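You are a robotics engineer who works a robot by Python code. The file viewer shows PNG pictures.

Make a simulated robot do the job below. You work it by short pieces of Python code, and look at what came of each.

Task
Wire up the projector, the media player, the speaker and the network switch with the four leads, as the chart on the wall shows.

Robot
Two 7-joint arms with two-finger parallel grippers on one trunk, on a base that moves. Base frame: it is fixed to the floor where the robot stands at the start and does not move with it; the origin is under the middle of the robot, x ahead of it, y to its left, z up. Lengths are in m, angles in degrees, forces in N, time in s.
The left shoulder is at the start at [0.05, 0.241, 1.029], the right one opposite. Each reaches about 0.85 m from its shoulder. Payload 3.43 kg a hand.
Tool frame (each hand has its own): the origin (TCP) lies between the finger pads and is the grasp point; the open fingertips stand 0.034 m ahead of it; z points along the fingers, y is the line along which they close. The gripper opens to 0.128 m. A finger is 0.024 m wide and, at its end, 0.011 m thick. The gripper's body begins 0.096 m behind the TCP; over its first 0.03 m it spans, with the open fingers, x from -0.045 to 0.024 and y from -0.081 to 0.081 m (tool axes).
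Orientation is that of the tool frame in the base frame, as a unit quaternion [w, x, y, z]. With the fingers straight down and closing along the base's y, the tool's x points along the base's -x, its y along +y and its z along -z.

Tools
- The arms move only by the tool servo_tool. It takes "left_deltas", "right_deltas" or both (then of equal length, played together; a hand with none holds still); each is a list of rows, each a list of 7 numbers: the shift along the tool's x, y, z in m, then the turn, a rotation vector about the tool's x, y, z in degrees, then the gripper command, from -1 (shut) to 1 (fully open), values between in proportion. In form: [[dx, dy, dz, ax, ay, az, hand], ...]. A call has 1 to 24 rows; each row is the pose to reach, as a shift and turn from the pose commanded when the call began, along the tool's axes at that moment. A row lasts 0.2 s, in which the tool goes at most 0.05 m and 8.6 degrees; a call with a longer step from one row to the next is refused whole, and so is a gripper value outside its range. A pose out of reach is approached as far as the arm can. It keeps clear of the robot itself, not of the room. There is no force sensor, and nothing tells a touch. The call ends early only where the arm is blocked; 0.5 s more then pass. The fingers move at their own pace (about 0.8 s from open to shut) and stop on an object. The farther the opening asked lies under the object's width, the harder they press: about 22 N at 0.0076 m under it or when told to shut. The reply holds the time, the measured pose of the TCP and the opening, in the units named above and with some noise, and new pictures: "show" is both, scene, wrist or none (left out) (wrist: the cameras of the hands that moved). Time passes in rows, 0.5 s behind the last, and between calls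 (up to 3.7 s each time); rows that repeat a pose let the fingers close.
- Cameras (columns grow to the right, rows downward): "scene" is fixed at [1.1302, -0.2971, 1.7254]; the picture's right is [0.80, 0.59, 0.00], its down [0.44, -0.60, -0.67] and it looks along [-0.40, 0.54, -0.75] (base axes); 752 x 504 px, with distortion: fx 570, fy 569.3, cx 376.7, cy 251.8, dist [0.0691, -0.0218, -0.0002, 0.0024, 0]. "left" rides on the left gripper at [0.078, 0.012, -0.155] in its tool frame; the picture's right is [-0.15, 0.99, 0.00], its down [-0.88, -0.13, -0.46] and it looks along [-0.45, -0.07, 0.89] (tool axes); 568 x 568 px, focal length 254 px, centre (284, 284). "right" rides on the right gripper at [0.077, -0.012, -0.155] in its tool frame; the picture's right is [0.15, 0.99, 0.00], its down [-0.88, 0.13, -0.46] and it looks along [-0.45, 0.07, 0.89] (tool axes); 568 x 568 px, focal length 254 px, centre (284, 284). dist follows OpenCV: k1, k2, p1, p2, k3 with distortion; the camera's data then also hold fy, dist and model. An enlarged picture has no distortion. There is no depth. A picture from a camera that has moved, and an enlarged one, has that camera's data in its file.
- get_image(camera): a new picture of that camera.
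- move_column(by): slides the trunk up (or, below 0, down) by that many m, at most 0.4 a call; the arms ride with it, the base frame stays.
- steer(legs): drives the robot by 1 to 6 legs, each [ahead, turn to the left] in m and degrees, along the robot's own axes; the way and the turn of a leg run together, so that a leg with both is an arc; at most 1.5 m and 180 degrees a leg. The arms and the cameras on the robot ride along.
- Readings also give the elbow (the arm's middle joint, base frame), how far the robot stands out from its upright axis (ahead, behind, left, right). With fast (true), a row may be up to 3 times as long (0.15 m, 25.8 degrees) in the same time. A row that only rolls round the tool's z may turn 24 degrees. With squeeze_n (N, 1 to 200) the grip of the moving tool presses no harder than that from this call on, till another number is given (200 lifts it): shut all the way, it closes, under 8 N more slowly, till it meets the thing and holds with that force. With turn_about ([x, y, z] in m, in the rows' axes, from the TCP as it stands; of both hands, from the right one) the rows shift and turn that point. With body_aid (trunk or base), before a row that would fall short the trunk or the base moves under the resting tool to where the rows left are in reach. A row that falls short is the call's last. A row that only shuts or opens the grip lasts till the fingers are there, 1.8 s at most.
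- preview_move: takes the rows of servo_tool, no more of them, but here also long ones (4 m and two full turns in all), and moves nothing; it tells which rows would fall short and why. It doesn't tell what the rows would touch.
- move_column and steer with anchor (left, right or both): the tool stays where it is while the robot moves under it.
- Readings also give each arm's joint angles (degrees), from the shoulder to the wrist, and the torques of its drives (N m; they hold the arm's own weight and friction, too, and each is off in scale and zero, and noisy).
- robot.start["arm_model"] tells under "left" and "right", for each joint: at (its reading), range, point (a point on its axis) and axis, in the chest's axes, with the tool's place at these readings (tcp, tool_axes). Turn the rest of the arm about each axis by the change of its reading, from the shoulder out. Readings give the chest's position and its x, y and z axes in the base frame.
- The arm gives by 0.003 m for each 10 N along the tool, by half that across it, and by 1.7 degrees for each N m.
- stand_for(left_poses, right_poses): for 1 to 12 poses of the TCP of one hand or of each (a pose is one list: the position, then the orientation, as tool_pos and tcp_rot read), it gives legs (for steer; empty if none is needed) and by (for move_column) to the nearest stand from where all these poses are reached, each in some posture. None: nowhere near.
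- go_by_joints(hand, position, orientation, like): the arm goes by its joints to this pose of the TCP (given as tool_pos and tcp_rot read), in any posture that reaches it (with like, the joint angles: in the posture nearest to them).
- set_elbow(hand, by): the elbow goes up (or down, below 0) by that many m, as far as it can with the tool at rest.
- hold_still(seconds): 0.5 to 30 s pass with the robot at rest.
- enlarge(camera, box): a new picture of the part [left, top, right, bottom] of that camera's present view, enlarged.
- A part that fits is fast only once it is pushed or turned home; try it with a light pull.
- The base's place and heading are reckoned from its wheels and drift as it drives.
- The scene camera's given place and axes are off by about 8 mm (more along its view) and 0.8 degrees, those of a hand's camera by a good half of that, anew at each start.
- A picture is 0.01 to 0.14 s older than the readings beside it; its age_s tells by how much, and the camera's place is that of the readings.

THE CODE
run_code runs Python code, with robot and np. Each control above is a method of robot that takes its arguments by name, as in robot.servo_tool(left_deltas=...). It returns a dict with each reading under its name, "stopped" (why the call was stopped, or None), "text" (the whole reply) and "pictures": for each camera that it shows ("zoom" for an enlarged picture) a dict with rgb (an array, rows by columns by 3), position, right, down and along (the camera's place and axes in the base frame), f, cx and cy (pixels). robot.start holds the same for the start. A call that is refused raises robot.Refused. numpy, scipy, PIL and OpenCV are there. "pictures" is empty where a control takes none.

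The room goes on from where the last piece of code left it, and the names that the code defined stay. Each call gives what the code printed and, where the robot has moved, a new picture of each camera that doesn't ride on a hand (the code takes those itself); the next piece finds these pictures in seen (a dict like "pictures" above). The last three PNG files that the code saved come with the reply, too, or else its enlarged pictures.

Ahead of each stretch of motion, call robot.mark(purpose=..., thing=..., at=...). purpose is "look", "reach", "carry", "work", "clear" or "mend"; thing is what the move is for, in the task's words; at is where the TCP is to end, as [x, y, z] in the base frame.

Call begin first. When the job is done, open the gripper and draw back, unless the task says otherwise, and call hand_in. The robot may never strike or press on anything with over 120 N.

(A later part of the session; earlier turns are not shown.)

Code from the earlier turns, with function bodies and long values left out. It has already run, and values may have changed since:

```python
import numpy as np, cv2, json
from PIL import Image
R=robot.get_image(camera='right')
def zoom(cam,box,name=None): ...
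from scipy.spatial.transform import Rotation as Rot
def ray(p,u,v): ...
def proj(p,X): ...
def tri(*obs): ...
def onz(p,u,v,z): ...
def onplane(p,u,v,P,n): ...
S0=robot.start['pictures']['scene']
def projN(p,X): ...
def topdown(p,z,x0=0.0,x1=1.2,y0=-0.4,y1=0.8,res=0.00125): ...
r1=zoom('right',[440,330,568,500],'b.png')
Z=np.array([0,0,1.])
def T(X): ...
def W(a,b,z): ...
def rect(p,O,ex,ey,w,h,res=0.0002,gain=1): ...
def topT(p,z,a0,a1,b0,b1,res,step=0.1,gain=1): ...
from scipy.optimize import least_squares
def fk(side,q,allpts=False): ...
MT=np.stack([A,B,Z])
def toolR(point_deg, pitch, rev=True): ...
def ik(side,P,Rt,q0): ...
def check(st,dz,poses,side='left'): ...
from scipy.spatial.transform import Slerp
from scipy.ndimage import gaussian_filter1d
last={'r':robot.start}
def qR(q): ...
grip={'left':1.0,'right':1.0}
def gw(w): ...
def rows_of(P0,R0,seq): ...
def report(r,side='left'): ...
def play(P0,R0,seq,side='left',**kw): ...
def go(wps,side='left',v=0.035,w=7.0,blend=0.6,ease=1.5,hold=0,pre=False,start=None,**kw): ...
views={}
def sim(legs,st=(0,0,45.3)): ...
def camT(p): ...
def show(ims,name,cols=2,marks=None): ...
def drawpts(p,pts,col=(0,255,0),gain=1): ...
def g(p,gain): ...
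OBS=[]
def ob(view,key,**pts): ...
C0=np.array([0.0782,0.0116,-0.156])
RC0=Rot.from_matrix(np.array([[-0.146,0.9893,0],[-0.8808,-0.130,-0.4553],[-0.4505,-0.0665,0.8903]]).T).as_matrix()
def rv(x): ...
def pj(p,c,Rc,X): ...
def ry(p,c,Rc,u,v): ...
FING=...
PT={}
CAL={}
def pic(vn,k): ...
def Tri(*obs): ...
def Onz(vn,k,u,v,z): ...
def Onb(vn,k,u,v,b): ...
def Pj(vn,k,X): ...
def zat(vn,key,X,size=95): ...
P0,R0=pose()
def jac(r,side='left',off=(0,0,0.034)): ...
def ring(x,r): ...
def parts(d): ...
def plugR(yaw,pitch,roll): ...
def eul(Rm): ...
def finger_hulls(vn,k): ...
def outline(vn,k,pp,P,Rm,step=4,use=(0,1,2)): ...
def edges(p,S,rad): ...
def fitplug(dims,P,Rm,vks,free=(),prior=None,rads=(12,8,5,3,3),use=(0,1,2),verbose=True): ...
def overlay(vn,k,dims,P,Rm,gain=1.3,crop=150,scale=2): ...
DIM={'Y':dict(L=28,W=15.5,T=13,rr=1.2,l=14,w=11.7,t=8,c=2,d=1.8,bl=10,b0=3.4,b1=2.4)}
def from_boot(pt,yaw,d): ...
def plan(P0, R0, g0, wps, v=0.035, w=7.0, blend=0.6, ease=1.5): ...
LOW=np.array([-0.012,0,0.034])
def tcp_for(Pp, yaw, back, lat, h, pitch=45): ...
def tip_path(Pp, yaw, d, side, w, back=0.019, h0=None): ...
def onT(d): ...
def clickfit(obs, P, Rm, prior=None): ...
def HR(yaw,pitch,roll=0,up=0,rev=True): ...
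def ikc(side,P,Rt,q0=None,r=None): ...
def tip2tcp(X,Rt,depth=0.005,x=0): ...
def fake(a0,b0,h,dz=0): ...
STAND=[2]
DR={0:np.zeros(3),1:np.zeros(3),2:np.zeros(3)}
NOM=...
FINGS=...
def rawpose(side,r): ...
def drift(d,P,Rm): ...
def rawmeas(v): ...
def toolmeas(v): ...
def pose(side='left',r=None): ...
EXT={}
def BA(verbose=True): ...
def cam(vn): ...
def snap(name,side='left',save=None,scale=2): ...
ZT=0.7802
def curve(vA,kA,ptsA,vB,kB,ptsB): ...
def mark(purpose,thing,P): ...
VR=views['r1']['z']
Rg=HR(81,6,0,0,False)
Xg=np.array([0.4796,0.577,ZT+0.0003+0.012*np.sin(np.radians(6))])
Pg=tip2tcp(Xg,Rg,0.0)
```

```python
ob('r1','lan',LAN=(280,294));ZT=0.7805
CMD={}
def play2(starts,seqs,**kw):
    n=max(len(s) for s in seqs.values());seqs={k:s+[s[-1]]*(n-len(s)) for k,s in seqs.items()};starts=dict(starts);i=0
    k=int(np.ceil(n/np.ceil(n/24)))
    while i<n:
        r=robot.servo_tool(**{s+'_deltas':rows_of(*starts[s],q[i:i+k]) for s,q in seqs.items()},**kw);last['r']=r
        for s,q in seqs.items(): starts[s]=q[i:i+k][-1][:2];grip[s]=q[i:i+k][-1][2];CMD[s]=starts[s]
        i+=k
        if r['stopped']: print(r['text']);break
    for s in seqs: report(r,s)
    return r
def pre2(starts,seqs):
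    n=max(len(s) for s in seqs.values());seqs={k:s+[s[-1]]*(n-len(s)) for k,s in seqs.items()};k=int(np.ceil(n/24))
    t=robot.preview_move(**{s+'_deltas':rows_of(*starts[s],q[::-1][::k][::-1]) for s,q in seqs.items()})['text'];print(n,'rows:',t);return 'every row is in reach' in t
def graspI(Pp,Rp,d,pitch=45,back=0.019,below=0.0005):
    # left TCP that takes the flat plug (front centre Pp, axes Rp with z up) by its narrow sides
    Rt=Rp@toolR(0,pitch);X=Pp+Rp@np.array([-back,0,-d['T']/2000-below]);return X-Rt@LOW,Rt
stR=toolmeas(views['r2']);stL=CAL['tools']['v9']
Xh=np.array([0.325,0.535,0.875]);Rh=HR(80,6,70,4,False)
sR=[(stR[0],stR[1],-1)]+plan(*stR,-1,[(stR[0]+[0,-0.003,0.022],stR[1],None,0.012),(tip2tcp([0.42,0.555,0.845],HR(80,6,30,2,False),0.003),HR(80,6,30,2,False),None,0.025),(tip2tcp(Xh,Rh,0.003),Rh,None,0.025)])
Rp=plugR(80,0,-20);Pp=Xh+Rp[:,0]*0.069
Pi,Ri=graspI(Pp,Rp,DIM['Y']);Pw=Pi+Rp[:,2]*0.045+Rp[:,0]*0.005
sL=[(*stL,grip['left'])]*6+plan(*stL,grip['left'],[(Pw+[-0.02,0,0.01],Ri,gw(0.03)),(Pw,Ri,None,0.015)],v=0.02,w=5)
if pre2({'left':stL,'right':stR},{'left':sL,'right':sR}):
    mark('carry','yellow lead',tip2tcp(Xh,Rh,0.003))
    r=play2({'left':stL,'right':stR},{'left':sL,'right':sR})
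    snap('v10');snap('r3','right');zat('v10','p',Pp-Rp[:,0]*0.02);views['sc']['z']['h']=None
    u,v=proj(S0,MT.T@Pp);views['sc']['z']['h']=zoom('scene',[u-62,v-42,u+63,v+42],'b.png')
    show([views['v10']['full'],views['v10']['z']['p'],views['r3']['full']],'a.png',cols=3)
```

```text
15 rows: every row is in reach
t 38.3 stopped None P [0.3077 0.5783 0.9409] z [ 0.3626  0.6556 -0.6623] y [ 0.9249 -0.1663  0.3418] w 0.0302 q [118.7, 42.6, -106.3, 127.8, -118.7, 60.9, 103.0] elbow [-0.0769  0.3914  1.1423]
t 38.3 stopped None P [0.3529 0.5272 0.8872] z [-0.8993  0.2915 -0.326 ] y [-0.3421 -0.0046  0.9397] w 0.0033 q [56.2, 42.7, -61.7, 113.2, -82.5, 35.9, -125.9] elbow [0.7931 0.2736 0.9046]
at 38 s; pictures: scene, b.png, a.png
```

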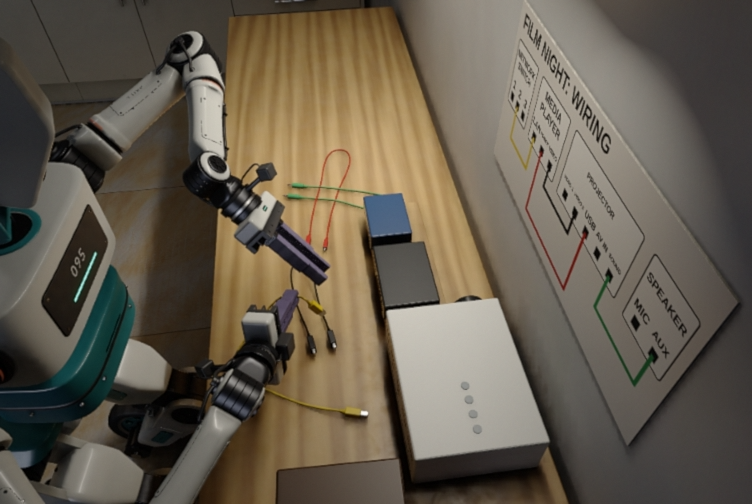

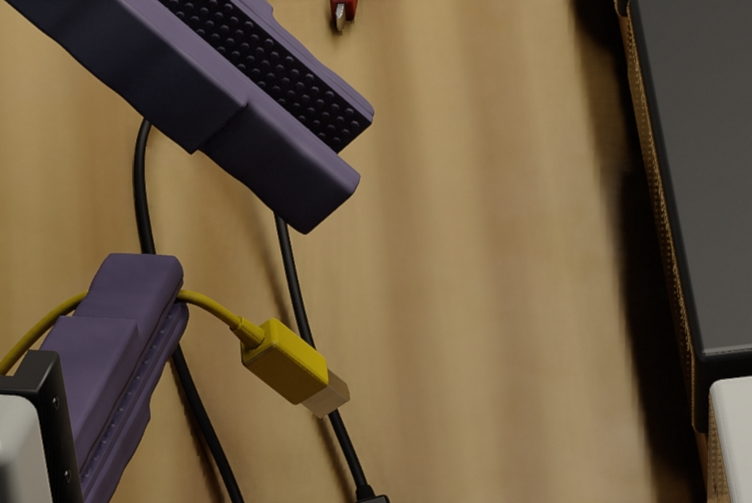

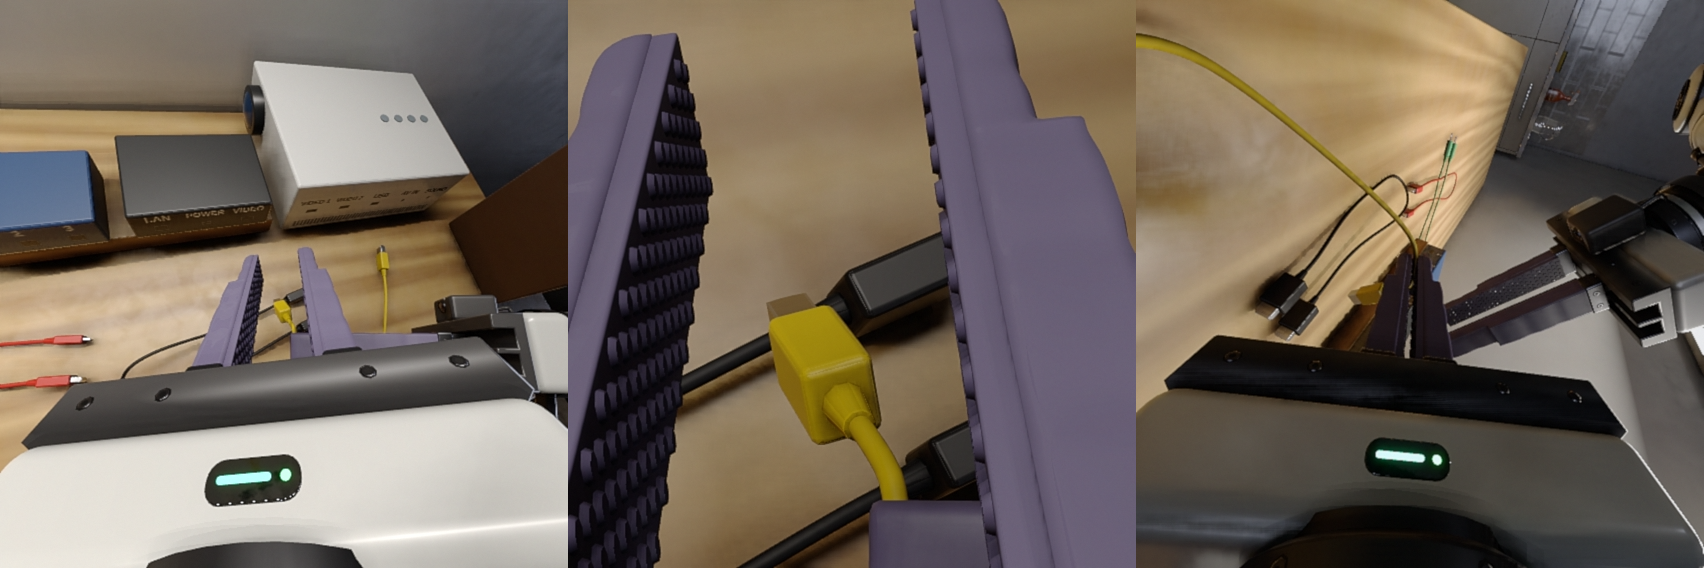

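```python
d=DIM['Y']
Xb,e=Tri(('v10','p',289,425),('sc','h',238,324));print(Xb,e)
Xt,e=Tri(('v10','p',222,303),('sc','h',337,400));print(Xt,e)
f=Xt-Xb;f/=np.linalg.norm(f);yaw=np.degrees(np.arctan2(f[1],f[0]));up=np.degrees(np.arcsin(f[2]));print(yaw,up)
zat('r3','p',Xb+f*0.03)
def multifit(d,P,Rm,vk,rolls=(0,),shifts=(0,),prior=None,rads=(7,5,3,3),use=(0,1,2)):
    best=None
    for ro in rolls:
      for sh in shifts:
        _,P2,R2=fitplug(d,P+sh,Rm@plugR(0,0,ro),vk,rads=rads,prior=prior,verbose=False,use=use);sc=0;n=0
        for vn,k in vk:
            S=outline(vn,k,parts(d),P2,R2,use=use)
            if not S: continue
            q,nn,w=edges(pic(vn,k),S,3);e=((np.array([s[4] for s in S])-q)*nn).sum(1);sc+=(w*np.exp(-e*e/2)).sum();n+=len(S)
        print('  ',ro,P2,np.round(eul(R2),1),round(sc/n,3))
        if best is None or sc/n>best[0]: best=(sc/n,P2,R2)
    return best[1:]
vk=[('v10','p'),('sc','h')]
Pp,Rp=multifit(d,Xb+f*0.0374,plugR(yaw,up,0),vk,rolls=(-35,-20,-5,10))
show([overlay(*x,d,Pp,Rp) for x in vk+[('r3','p')]],'a.png',cols=3)
```

```text
[0.3305 0.5631 0.8636] [0.0003, 0.0003]
[0.3364 0.5924 0.8263] [0.0013, 0.0013]
78.61663676586812 -51.21953559312814
   -35 [0.3355 0.5846 0.8353] [ 74.4 -49.1 -23.6] 0.418
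   -20 [0.3355 0.5844 0.8347] [ 74.  -49.8 -17.3] 0.546
   -5 [0.3355 0.5845 0.8347] [ 74.  -49.9 -17. ] 0.545
   10 [0.336  0.5842 0.8348] [ 76.7 -53.8  16.8] 0.456
at 38 s; pictures: a.png
```

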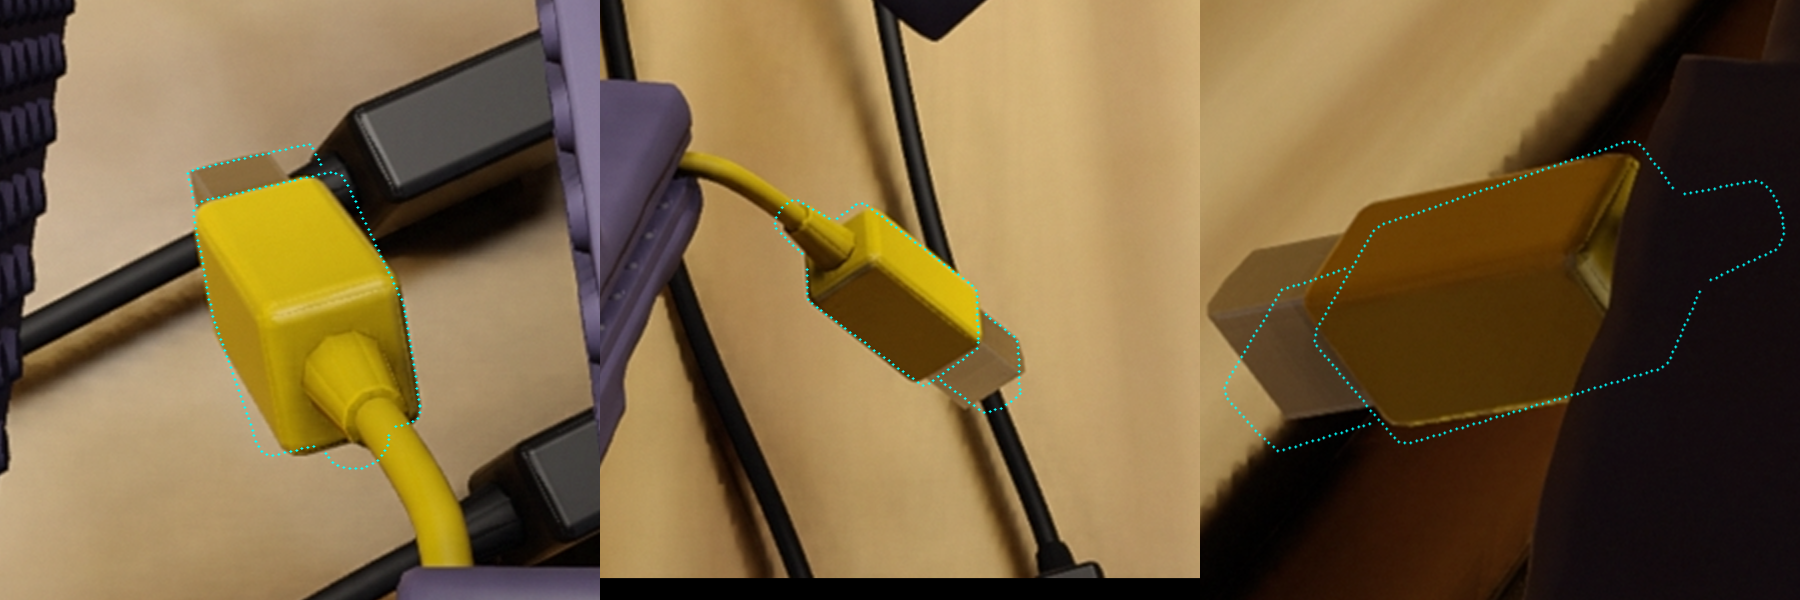

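```python
Pp,Rp=multifit(d,Xb+f*0.0374,plugR(yaw,up,0),vk,rolls=(60,75,90,105))
show([overlay(*x,d,Pp,Rp) for x in vk+[('r3','p')]],'a.png',cols=3)
Pg,Rg=toolmeas(views['r3']);print('plug axes in right tool',Rg.T@Rp,Rg.T@(Pp-Pg))
zat('r3','g',Pg+Rg[:,2]*0.03+Rg[:,0]*0.012);show([g(views['r3']['z']['g'],2.5),cv2.resize(views['r3']['full']['rgb'],(568,568))],'b.png')
```

```text
60 [0.3345 0.5834 0.8337] [ 79.8 -55.7  76.9] 0.833
   75 [0.3345 0.5834 0.8337] [ 79.8 -55.7  77. ] 0.834
   90 [0.3345 0.5835 0.8337] [ 79.8 -55.6  77. ] 0.835
   105 [0.3345 0.5835 0.8337] [ 79.8 -55.6  77.2] 0.833
plug axes in right tool [[-0.4722 -0.8315 -0.2928]
 [-0.8128  0.5392 -0.2205]
 [ 0.3412  0.1339 -0.9304]] [-0.0439 -0.0443  0.0505]
at 38 s; pictures: a.png, b.png
```

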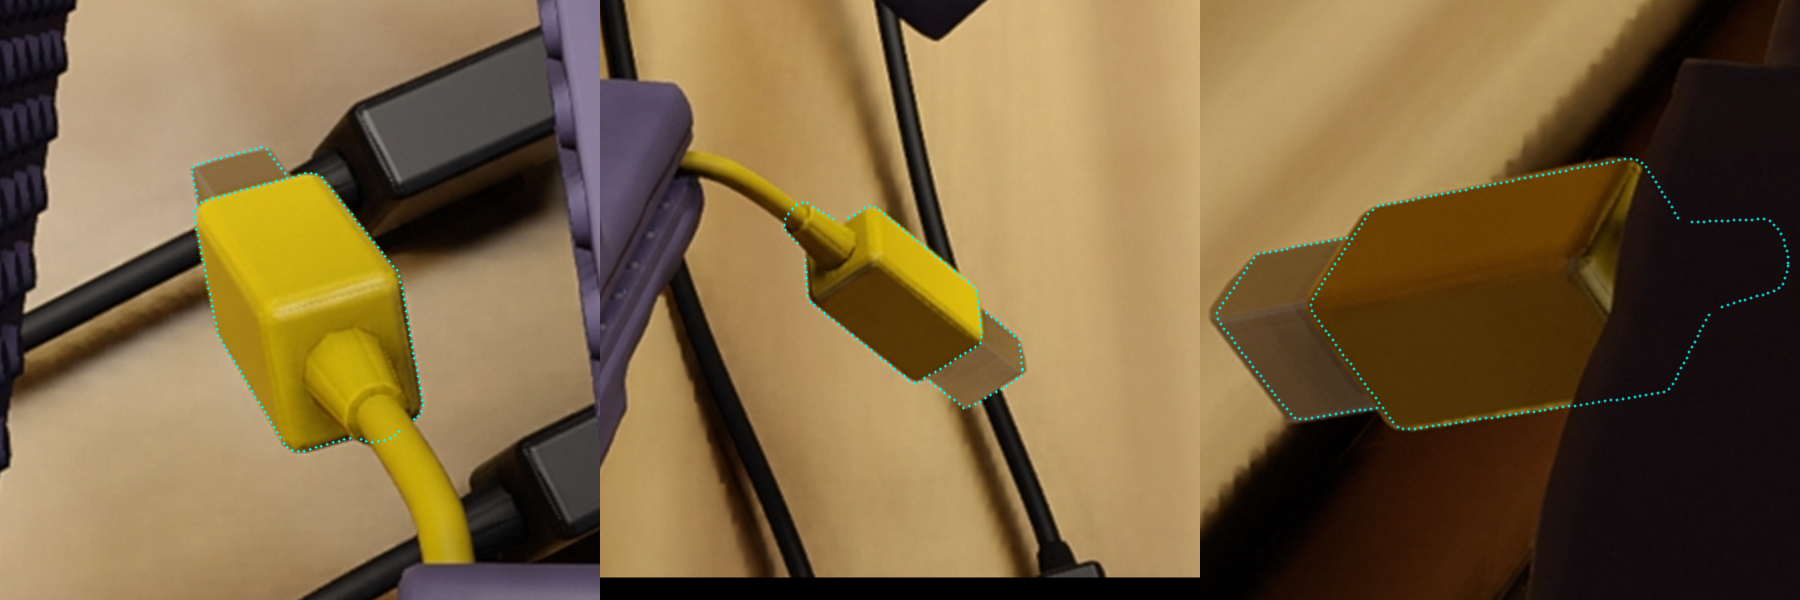

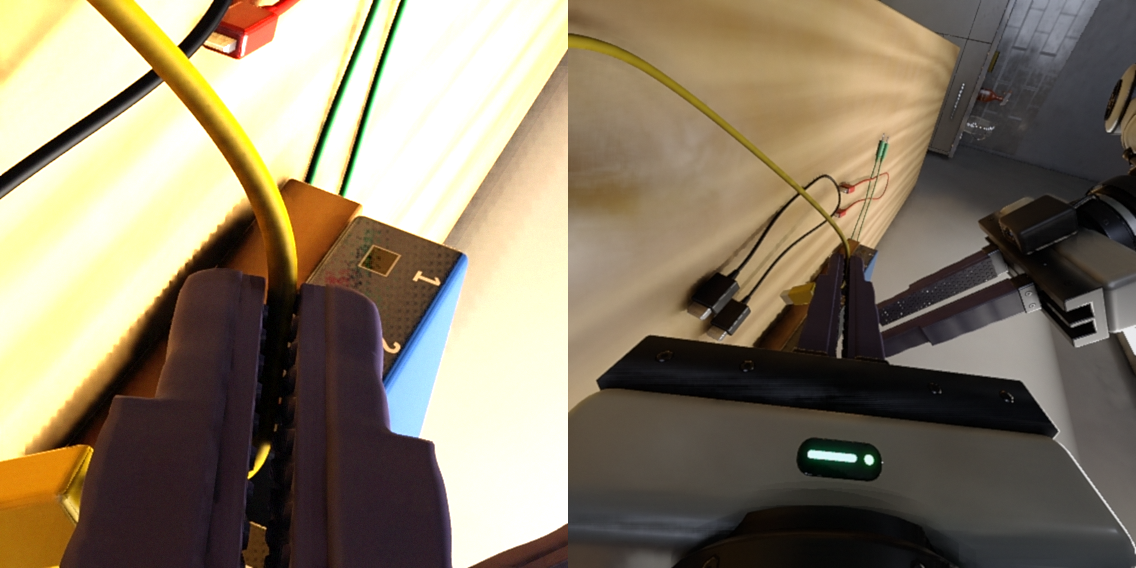

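```python
from scipy.spatial import cKDTree
def boxpts(x0,x1,y0,y1,z0,z1,st=0.004):
    ax=[np.linspace(a,b,max(2,int(np.ceil((b-a)/st))+1)) for a,b in((x0,x1),(y0,y1),(z0,z1))];G=np.stack(np.meshgrid(*ax,indexing='ij'),-1)
    m=np.ones(G.shape[:3],bool);m[1:-1,1:-1,1:-1]=False;return G[m]
def handpts(side,w):
    o=[];h=w/2
    for s in(-1,1):
        for (t,z0,z1) in((0.011,0.006,0.034),(0.019,-0.096,0.006)): y=sorted((s*h,s*(h+t)));o.append(boxpts(-0.012,0.012,*y,z0,z1,0.003))
    o.append(boxpts(-0.045,0.024,-0.081,0.081,-0.16,-0.096,0.008));o.append(boxpts(-0.045,0.045,-0.045,0.045,-0.28,-0.16,0.012))
    c=EXT[side][0];o.append(boxpts(0.024,0.112,c[1]-0.028,c[1]+0.028,-0.195,-0.14,0.008));return np.vstack(o)
BOX={'switch':((0.044,0.171),(0.704,0.79),(0.78,0.852)),'player':((0.199,0.357),(0.704,0.81),(0.78,0.852)),'riser':((0.035,0.37),(0.703,0.82),(0.78,0.812)),'proj':((0.382,0.664),(0.704,0.915),(0.78,0.88)),'spk':((0.688,0.83),(0.49,0.665),(0.78,1.0)),'table':((-1,0.843),(0.365,0.94),(0.7,0.7805))}
def clear(side,P,Rm,w,other=None,skip=()):
    X=handpts(side,w)@Rm.T+P;o={}
    for n,b in BOX.items():
        if n in skip: continue
        b=np.array(b);dd=np.maximum(b[:,0]-X,X-b[:,1]);o[n]=float(np.where((dd<0).all(1),dd.max(1),np.linalg.norm(np.maximum(dd,0),axis=1)).min())
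    if other: o['hand']=float(cKDTree(handpts(other[0],other[3])@other[2].T+other[1]).query(X)[0].min())
    return o
def clearseq(side,seq,other=None,skip=()):
    m={}
    for i,(P,Rm,g_) in enumerate(seq):
        ot=None
        if other is not None:
            o=other[min(i,len(other)-1)];ot=('right' if side=='left' else 'left',o[0],o[1],max((o[2]+1)*0.064,0.004))
        for k,v in clear(side,P,Rm,max((g_+1)*0.064,0.004),ot,skip).items():
            if k not in m or v<m[k][0]: m[k]=(round(v,3),i)
    print(side,'clear',{k:v for k,v in m.items() if v[0]<0.05})
def ikc(side,P,Rt,q0=None,r=None):
    r=r or last['r'];c,Rc=drift(DR[STAND[0]],T(r['chest position']),MT@np.array(r['chest axes']).T)
    q0=np.array(r[side+'_joint angles'] if q0 is None else q0,float)
    q,e=ik(side,Rc.T@(np.array(P)-c),Rc.T@Rt,q0);pts=fk(side,q,True)[2]
    print(side,np.round(q).astype(int),'err',round(e,1),'elbow',np.round(Rc@pts[3]+c,2),'wrist',np.round(Rc@pts[5]+c,2));return q
Rq=Rp@plugR(0,0,180)
Pi,Ri=graspI(Pp,Rq,d,back=0.0195,below=0.002);print(Pi,Ri)
stL=toolmeas(views['v10']);stR=toolmeas(views['r3'])
Pw=Pi-Ri[:,2]*0.03+Rq[:,2]*0.008
ikc('left',Pw,Ri);ikc('left',Pi,Ri)
sL=plan(*stL,grip['left'],[(Pw-Ri[:,2]*0.02,Rot.from_matrix([stL[1],Ri]).mean([0.2,0.8]).as_matrix(),None),(Pw,Ri,None,0.012)],v=0.02)
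clearseq('left',sL+[(Pi,Ri,gw(0.03))],[(*stR,-1)])
pre2({'left':stL},{'left':sL+[(Pi,Ri,gw(0.03))]})
```

```text
[0.3069 0.5638 0.8596] [[-0.6304 -0.0782  0.7723]
 [ 0.3861  0.8316  0.3993]
 [-0.6734  0.5499 -0.4941]]
left [  88   70  -96  128 -103   24  149] err 0.0 elbow [-0.17  0.32  1.02] wrist [0.09 0.46 0.99]
left [  78   63  -87  125 -112   27  156] err 0.0 elbow [-0.15  0.35  1.  ] wrist [0.12 0.47 0.98]
left clear {'table': (0.04, 16), 'hand': (0.013, 16)}
17 rows: every row is in reach
at 38 s; pictures: scene
```

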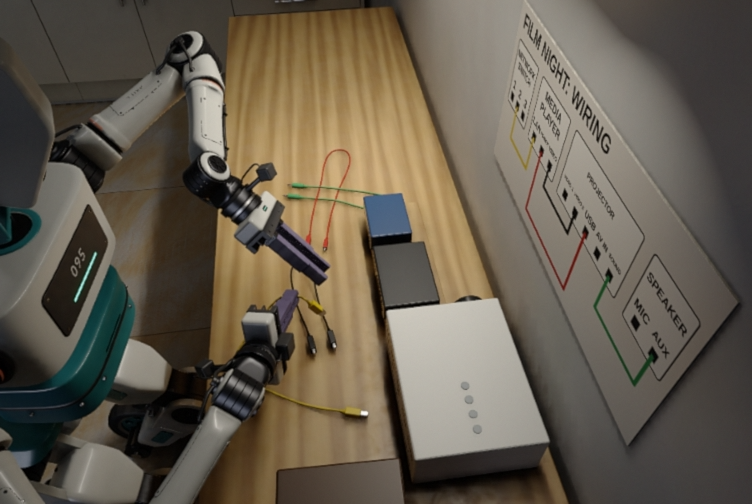

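```python
mark('reach','yellow plug',Pi)
play2({'left':stL},{'left':sL[:]})
snap('v11');zat('v11','p',Pp-Rp[:,0]*0.012);snap('r4','right');zat('r4','p',Pp-Rp[:,0]*0.012)
def szoom(key,X,half=62):
    u,v=proj(S0,MT.T@np.array(X));u=int(np.clip(u,half,752-half-1));v=int(np.clip(v,half*2//3+1,504-half*2//3-2))
    views['sc']['z'][key]=zoom('scene',[u-half,v-half*2//3-1,u+half+1,v+half*2//3+1]);return views['sc']['z'][key]
szoom('h',Pp)
vk=[('v11','p'),('sc','h'),('r4','p')]
_,Pp2,Rp2=fitplug(d,Pp,Rp,vk,rads=(10,6,4,3))
show([overlay(*x,d,Pp2,Rp2) for x in vk],'a.png',cols=3)
```

```text
t 41.9 stopped None P [0.2774 0.5522 0.8746] z [ 0.7716  0.4021 -0.4928] y [-0.0834  0.8321  0.5484] w 0.0302 q [92.1, 69.0, -100.9, 127.9, -104.1, 22.4, 151.4] elbow [-0.1714  0.316   1.0317]
P [0.3339 0.5833 0.8325] eul [ 81.5 -56.7  76. ] sd [0.09 0.09 0.07] [0.2 0.7 1. ] rms 0.30 {}
at 42 s; pictures: scene, a.png
```

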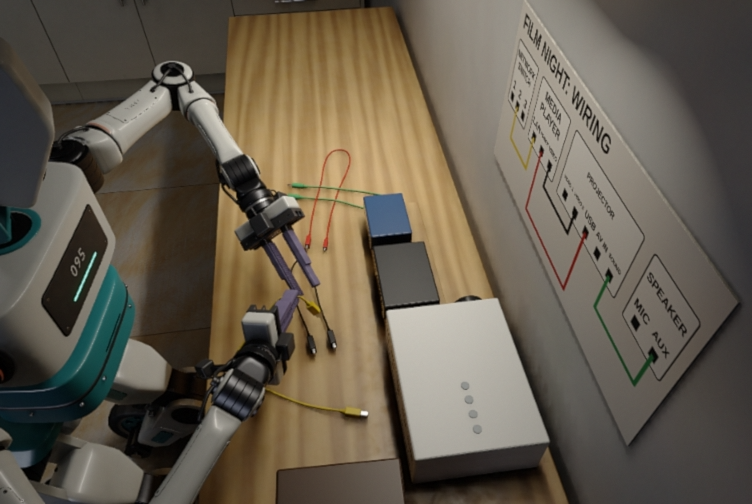

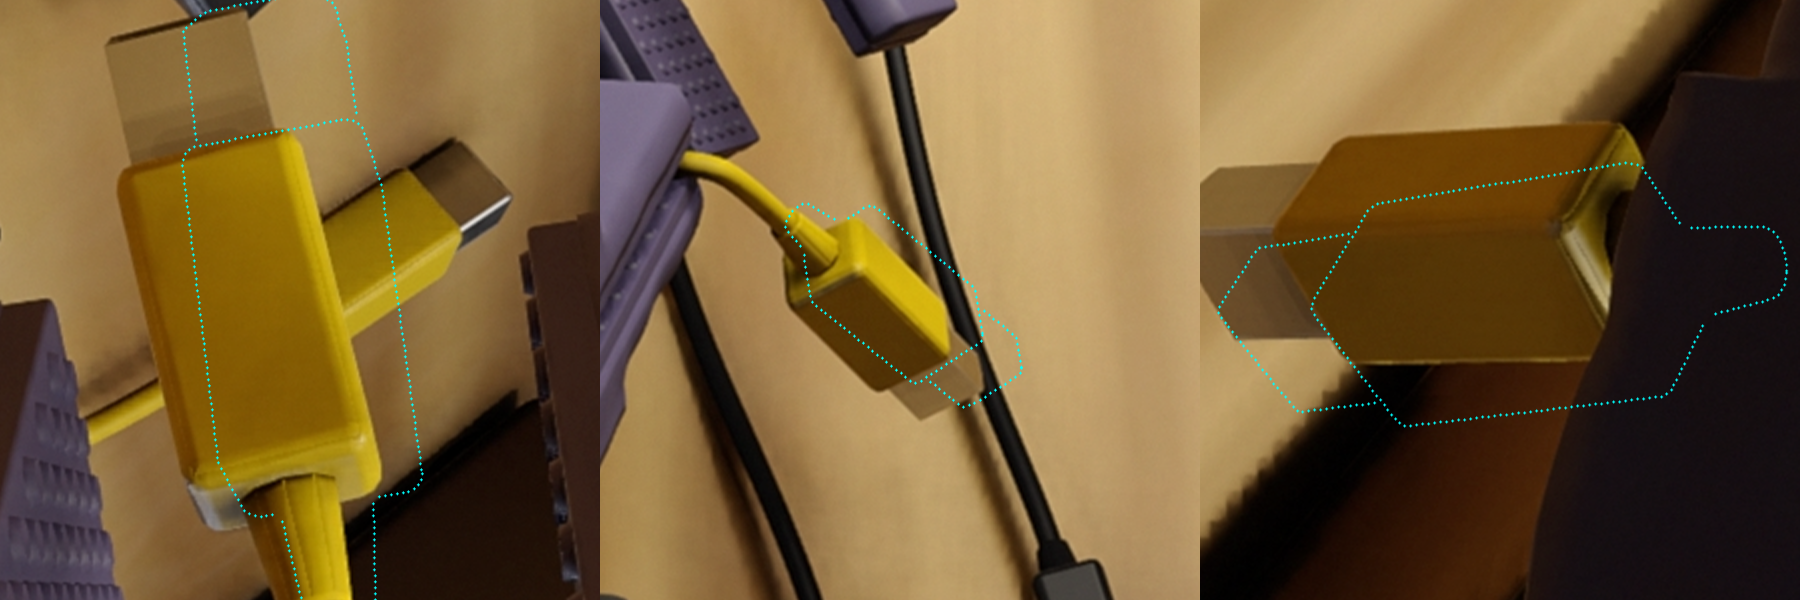

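```python
def score(d,P,Rm,vk,use=(0,1,2)):
    sc=0;n=0
    for vn,k in vk:
        S=outline(vn,k,parts(d),P,Rm,use=use)
        if not S: continue
        q,nn,w=edges(pic(vn,k),S,3);e=((np.array([s[4] for s in S])-q)*nn).sum(1);sc+=(w*np.exp(-e*e/2)).sum();n+=len(S)
    return sc/max(n,1)
def bestfit(d,cands,vk,prior=None,rads=(10,6,4,3),use=(0,1,2)):
    res=[]
    for P,Rm in cands:
        try: _,P2,R2=fitplug(d,P,Rm,vk,rads=rads,prior=prior,verbose=False,use=use);res.append((score(d,P2,R2,vk,use),P2,R2))
        except Exception as e: pass
    res.sort(key=lambda x:-x[0])
    for s,P,Rm in res[:3]: print('  ',round(s,3),P,np.round(eul(Rm),1))
    return res[0][1:]
def swing(P,Rm,piv,angs):
    ax=np.cross(Z,Rm[:,0]);ax/=np.linalg.norm(ax);return [(piv+rv(ax*np.radians(a))@(P-piv),rv(ax*np.radians(a))@Rm) for a in angs]
piv=Pp-Rp[:,0]*0.046
Pp2,Rp2=bestfit(d,swing(Pp,Rp,piv,(4,7,10,13)),vk)
show([overlay(*x,d,Pp2,Rp2) for x in vk],'a.png',cols=3)
```

```text
0.566 [0.3334 0.5776 0.8298] [ 78.4 -63.5  79.6]
   0.562 [0.3333 0.5777 0.8299] [ 78.9 -63.5  79.7]
   0.542 [0.3335 0.5776 0.8297] [ 77.7 -63.7  78.8]
at 42 s; pictures: a.png
```

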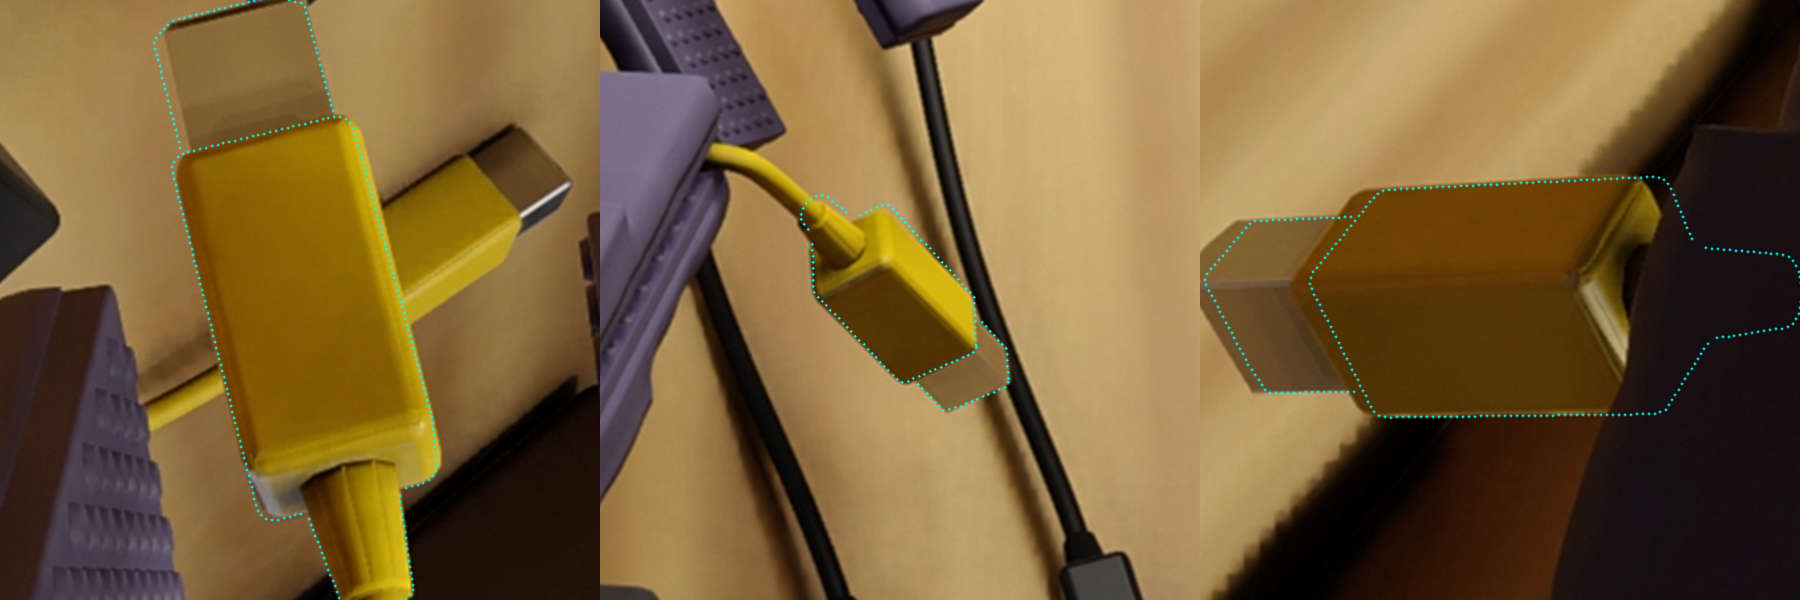

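```python
(Pp3,Rp3),=swing(Pp2,Rp2,Pp2-Rp2[:,0]*0.0374,(1.5,))
(Pp4,Rp4),=swing(Pp3,Rp3,Pp3-Rp3[:,0]*0.014,(-3,))
Pi,Ri=graspI(Pp4,Rp4@plugR(0,0,180),d,back=0.020,below=0.002)
stL=toolmeas(views['v11']);stR=toolmeas(views['r4'])
sL=plan(*stL,grip['left'],[(Pi-Ri[:,2]*0.018,Ri,None,0.012),(Pi,Ri,None,0.008)],ease=1.0);sL+=[(Pi,Ri,-1)]
ikc('left',Pi,Ri);clearseq('left',sL[:-1],[(*stR,-1)])
if pre2({'left':stL},{'left':sL}):
    mark('reach','yellow plug',Pi)
    play2({'left':stL},{'left':sL});print(Pi)
    snap('v12');zat('v12','p',Pp3-Rp3[:,0]*0.012);snap('r5','right');zat('r5','p',Pp3-Rp3[:,0]*0.012);szoom('h',Pp)
    vk=[('v12','p'),('sc','h'),('r5','p')]
    show([overlay(*x,d,Pp4,Rp4) for x in vk],'a.png',cols=3)
```

```text
left [ 84  61 -90 120 -92  31 142] err 0.0 elbow [-0.14  0.36  1.01] wrist [0.12 0.49 0.99]
left clear {'table': (0.039, 4), 'hand': (0.013, 4)}
6 rows: every row is in reach
t 44.0 stopped None P [0.3056 0.5607 0.858 ] z [ 0.7722  0.2913 -0.5647] y [0.0001 0.8886 0.4586] w 0.0142 q [95.8, 60.1, -104.1, 120.0, -87.8, 25.0, 141.1] elbow [-0.1413  0.3599  1.0404]
[0.3059 0.5621 0.8591]
at 44 s; pictures: scene, a.png
```

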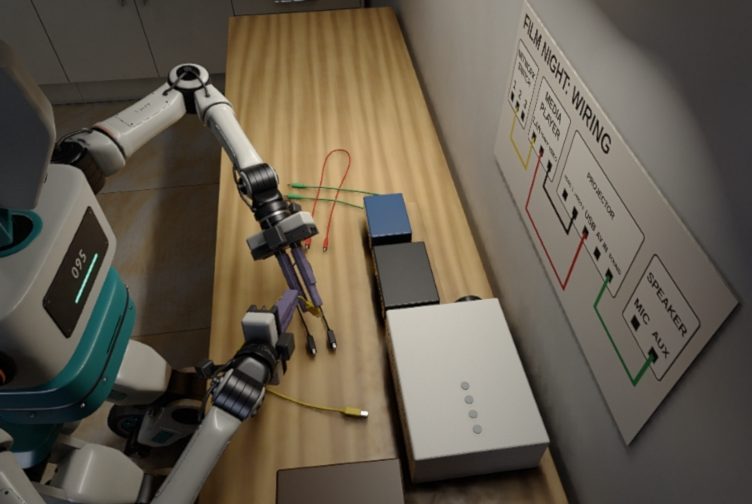

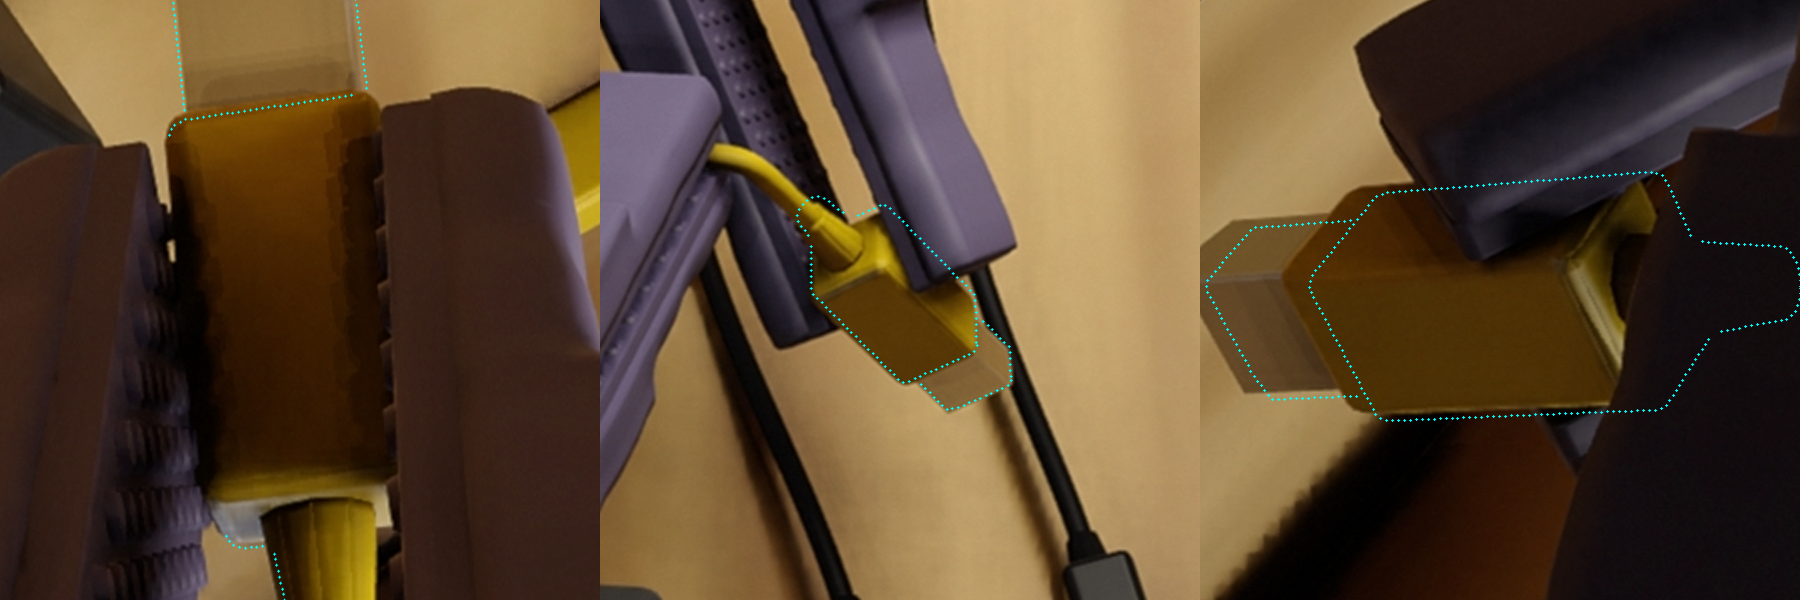

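```python
def toolof(vn,side):
    v=views[vn]
    if v['side']==side:
        c,Rc=cam(vn);Rm=Rc@EXT[side][1].T;return c-Rm@EXT[side][0],Rm
    return drift(DR[v['stand']],*rawpose(side,v['r']))
def finger_boxes(w):
    w=w/2;o=[]
    for s in(-1,1):
        o.append([[x,s*(w+y),z] for x in(-0.0122,0.0122) for y in(-0.0003,0.0115) for z in(0.0342,-0.09)]);o.append([[x,s*(w+y),z] for x in(-0.0125,0.0125) for y in(0,0.019) for z in(0.006,-0.09)])
    return [np.array(x) for x in o]
OCC={}
def finger_hulls(vn,k):
    v=views[vn]
    if (vn,k) in OCC: return OCC[vn,k]
    if v['side']=='scene': return []
    p=pic(vn,k);s=v['side'];out=[cv2.convexHull(pj(p,*EXT[s],b).astype(np.float32)) for b in finger_boxes(v['r'][s+'_grip_width'])]
    out.append(cv2.convexHull(pj(p,*EXT[s],np.array([[x,y,z] for x in(-0.03,0.021) for y in(-0.075,0.075) for z in(-0.095,-0.11)])).astype(np.float32)))
    return out
def add_occ(vn,k,side,which=(0,1,2,3)):
    r=views[vn].get('r',last['r']) if vn!='sc' else last['r'];P,Rm=toolof(vn,side) if vn!='sc' else pose(side)
    OCC.pop((vn,k),None);base=finger_hulls(vn,k);fb=finger_boxes(r[side+'_grip_width'])
    OCC[vn,k]=base+[cv2.convexHull(Pj(vn,k,fb[i]@Rm.T+P).astype(np.float32)) for i in which]
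add_occ('sc','h','left',(2,3));add_occ('r5','p','left',(2,3))
_,Pq,Rq=fitplug(d,Pp4,Rp4@plugR(0,0,180),[('v12','p'),('sc','h')],rads=(5,3,3))
Pt,Rt=toolof('v12','left');IH=(Rt.T@(Pq-Pt),Rt.T@Rq);print(IH[0],eul(toolR(0,45)@IH[1]))
print('nominal',LOW+toolR(0,45).T@np.array([0.02,0,d['T']/2000+0.002]))
def hand_for(Pp,Rp,ih=None):
    ih=ih or IH;Rt=Rp@ih[1].T;return np.array(Pp)-Rt@ih[0],Rt
PORT={k:np.array([PT[k][0],0.7039,PT[k][2]]) for k in('S2','LAN','POW','VID','V2','USB','SND')};print(PORT)
stR=toolmeas(views['r5']);stL=(Pt,Rt)
Rg2=rv([0,0,np.radians(-12)])@stR[1];Pg2=stR[0]-stR[1][:,2]*0.045+[0,0.03,0.0]
c=Pg2+Rg2@EXT['right'][0];print('cam',c,pj(views['r5']['full'],c,Rg2@EXT['right'][1],PORT['S2']),[pj(views['r5']['full'],*EXT['right'],b[[0,2,4,6]]).round() for b in finger_boxes(0.06)[::2]])
print(clear('right',Pg2,Rg2,0.06));ikc('right',Pg2,Rg2)
```

```text
P [0.3336 0.5775 0.8292] eul [ 79.6 -61.5 -96.9] sd [0.11 0.05 0.05] [0.1 0.5 0.8] rms 0.36 {}
[0.0077 0.0003 0.0427] [-0.7209  0.6198  2.403 ]
nominal [0.008  0.     0.0423]
{'S2': array([0.1077, 0.7039, 0.8287]), 'LAN': array([0.2276, 0.7039, 0.8288]), 'POW': array([0.2776, 0.7039, 0.8281]), 'VID': array([0.3277, 0.7039, 0.8284]), 'V2': array([0.4698, 0.7039, 0.8287]), 'USB': array([0.5228, 0.7039, 0.8288]), 'SND': array([0.628 , 0.7039, 0.8286])}
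cam [0.4906 0.3922 0.939 ] [302.0775 209.2044] [array([[241., 276.],
       [227., 274.],
       [244., 249.],
       [229., 247.]]), array([[309., 285.],
       [322., 287.],
       [315., 259.],
       [329., 262.]])]
{'switch': 0.24051299876211754, 'player': 0.13825017330857778, 'riser': 0.14209878059225658, 'proj': 0.13564860374990215, 'spk': 0.051461497383673185, 'table': 0.06933677978094577}
right [  58   50  -62  119  -99   32 -104] err 0.0 elbow [0.82 0.25 0.92] wrist [0.59 0.43 0.98]
at 44 s; pictures: none, as the robot has not moved
```

```python
IH=(IH[0]*[1,0,1],toolR(0,45).T@plugR(0,0.6,0))
RP=plugR(90,0,0)
Pa,Ra=hand_for(PORT['S2']-[0,0.0133+0.012,0],RP)
sR=[(*stR,gw(0.06))]+plan(*stR,gw(0.06),[(Pg2,Rg2,None)],v=0.015,w=4)
Rmid=Slerp([0,1],Rot.from_matrix([stL[1],Ra]))(0.15).as_matrix()
sL=[(*stL,-1)]*3+plan(*stL,-1,[(stL[0]+[-0.03,0.0,0.008],Rmid,None,0.015),(Pa+[0.01,-0.025,0.004],Ra,None,0.025),(Pa,Ra,None,0.01)])
clearseq('left',[(p,r_,gw(0.0145)) for p,r_,_ in sL],sR)
if pre2({'left':stL,'right':stR},{'left':sL,'right':sR}):
    mark('carry','yellow plug',Pa)
    play2({'left':stL,'right':stR},{'left':sL,'right':sR});print(Pa)
    snap('v13');snap('r6','right');X=PORT['S2']-[0,0.018,0]
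    zat('v13','p',X);zat('r6','p',X);szoom('h',X)
    show([views['v13']['full'],g(views['v13']['z']['p'],1.5),views['r6']['full'],g(views['r6']['z']['p'],1.8)],'a.png');show([g(views['sc']['z']['h'],1.5)],'b.png',cols=1)
```

```text
left clear {'switch': (0.028, 22), 'riser': (0.038, 22), 'table': (0.04, 13), 'hand': (0.003, 0)}
23 rows: every row is in reach
t 49.7 stopped None P [0.1071 0.6425 0.8532] z [-0.0034  0.7005 -0.7136] y [ 1.      0.0022 -0.0026] w 0.0142 q [112.1, 62.8, -117.4, 124.1, -130.9, 65.0, 80.9] elbow [-0.1543  0.336   1.0812]
t 49.7 stopped None P [0.3937 0.5449 0.9012] z [-0.8194  0.4689 -0.3297] y [-0.3382  0.0688  0.9385] w 0.0602 q [57.5, 49.5, -61.7, 119.2, -98.2, 31.4, -105.3] elbow [0.8166 0.2514 0.9234]
[0.1077 0.6432 0.8538]
at 50 s; pictures: scene, a.png, b.png
```

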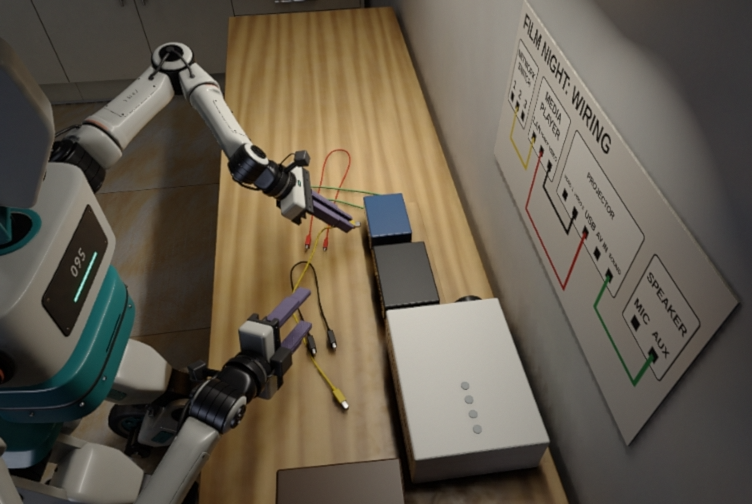

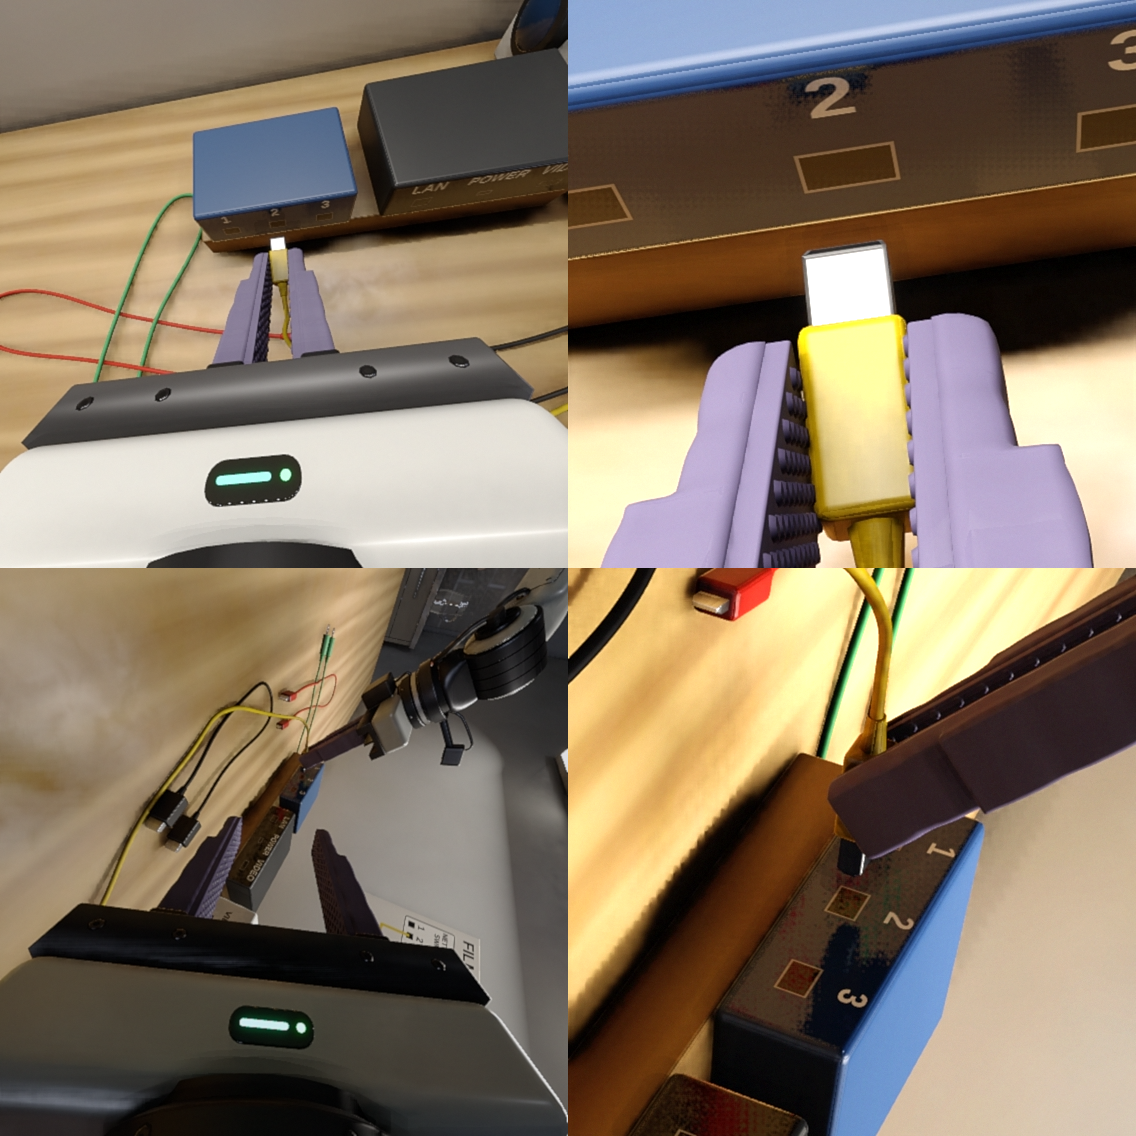

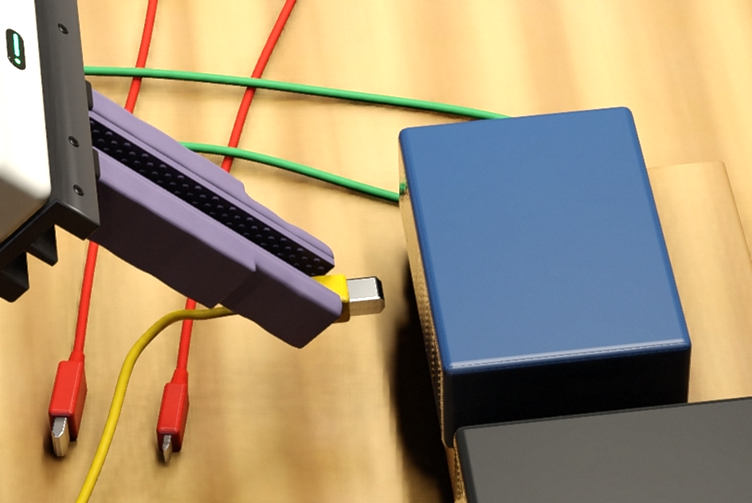

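```python
def rectV(vn,k,C,hw=0.014,hh=0.010,res=0.0001,ex=np.array([1.,0,0])):
    xs=np.arange(-hw,hw+res/2,res);ys=np.arange(-hh,hh+res/2,res);X=C+xs[None,:,None]*ex-ys[:,None,None]*Z
    uv=(Pj(vn,k,X)-0.5).astype(np.float32);return cv2.remap(pic(vn,k)['rgb'],uv[...,0],uv[...,1],cv2.INTER_CUBIC),xs,ys
PSZ={'S1':(14,10.3),'S2':(14,10.3),'S3':(14,10.3),'LAN':(14,10.3),'POW':(10.6,4.8),'VID':(16.3,6.8),'V1':(16.3,6.8),'V2':(16.3,6.8),'USB':(14.3,6.8)}
def findport(vn,k,n,C=None,rng=0.003,size=False):
    C=PT[n] if C is None else C;im,xs,ys=rectV(vn,k,C);G=cv2.GaussianBlur(np.log(im.astype(np.float32).mean(-1)+8),(0,0),1.2);w,h=np.array(PSZ[n])/1000
    gx,gy=np.abs(cv2.Sobel(G,cv2.CV_32F,1,0)),np.abs(cv2.Sobel(G,cv2.CV_32F,0,1));cx=cy=0;o=np.arange(-rng,rng,0.00002)
    for it in range(3):
        px=gaussian_filter1d(np.median(gx[np.abs(ys-cy)<h*0.4],0),3.5);py=gaussian_filter1d(np.median(gy[:,np.abs(xs-cx)<w*0.4],1),3.5)
        cx=o[np.argmax(np.interp(o-w/2,xs,px)*np.interp(o+w/2,xs,px))];cy=o[np.argmax(np.interp(o-h/2,ys,py)*np.interp(o+h/2,ys,py))]
    X=C+[cx,0,-cy];vis=np.clip(im*(200./np.percentile(im,99)),0,255).astype(np.uint8)
    for sx in(-1,1):
        for sy in(-1,1): cv2.circle(vis,(int(round((cx+sx*w/2-xs[0])/0.0001)),int(round((cy+sy*h/2-ys[0])/0.0001))),2,(0,255,255),-1)
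    return Pj(vn,k,X),np.array([cx,-cy])*1000,vis
ims=[]
for vn,k,n in (('v13','p','S2'),('r6','p','S2'),('r6','p','S3'),('v9','pl','LAN'),('v6','vid','POW'),('v6','vid','VID'),('v6','pf','V2'),('v6','pf','USB')):
    uv,o,vis=findport(vn,k,n);print(vn,n,uv,o);ims.append(cv2.resize(vis,None,fx=1.5,fy=1.5))
show(ims,'a.png',cols=4)
```

```text
v13 S2 [279.9729 167.9496] [0.82 1.16]
r6 S2 [280.7786 334.4932] [-0.5   0.06]
r6 S3 [232.5198 410.0313] [-0.2   0.24]
v9 LAN [ 72.9868 339.7699] [ 0.3  -0.16]
v6 POW [106.4251 370.5391] [-0.1 -0.1]
v6 VID [418.7176 227.6319] [ 0.06 -0.2 ]
v6 V2 [139.4384 349.3678] [ 0.2  -0.26]
v6 USB [446.015  208.9077] [-0.16 -0.34]
at 50 s; pictures: a.png
```

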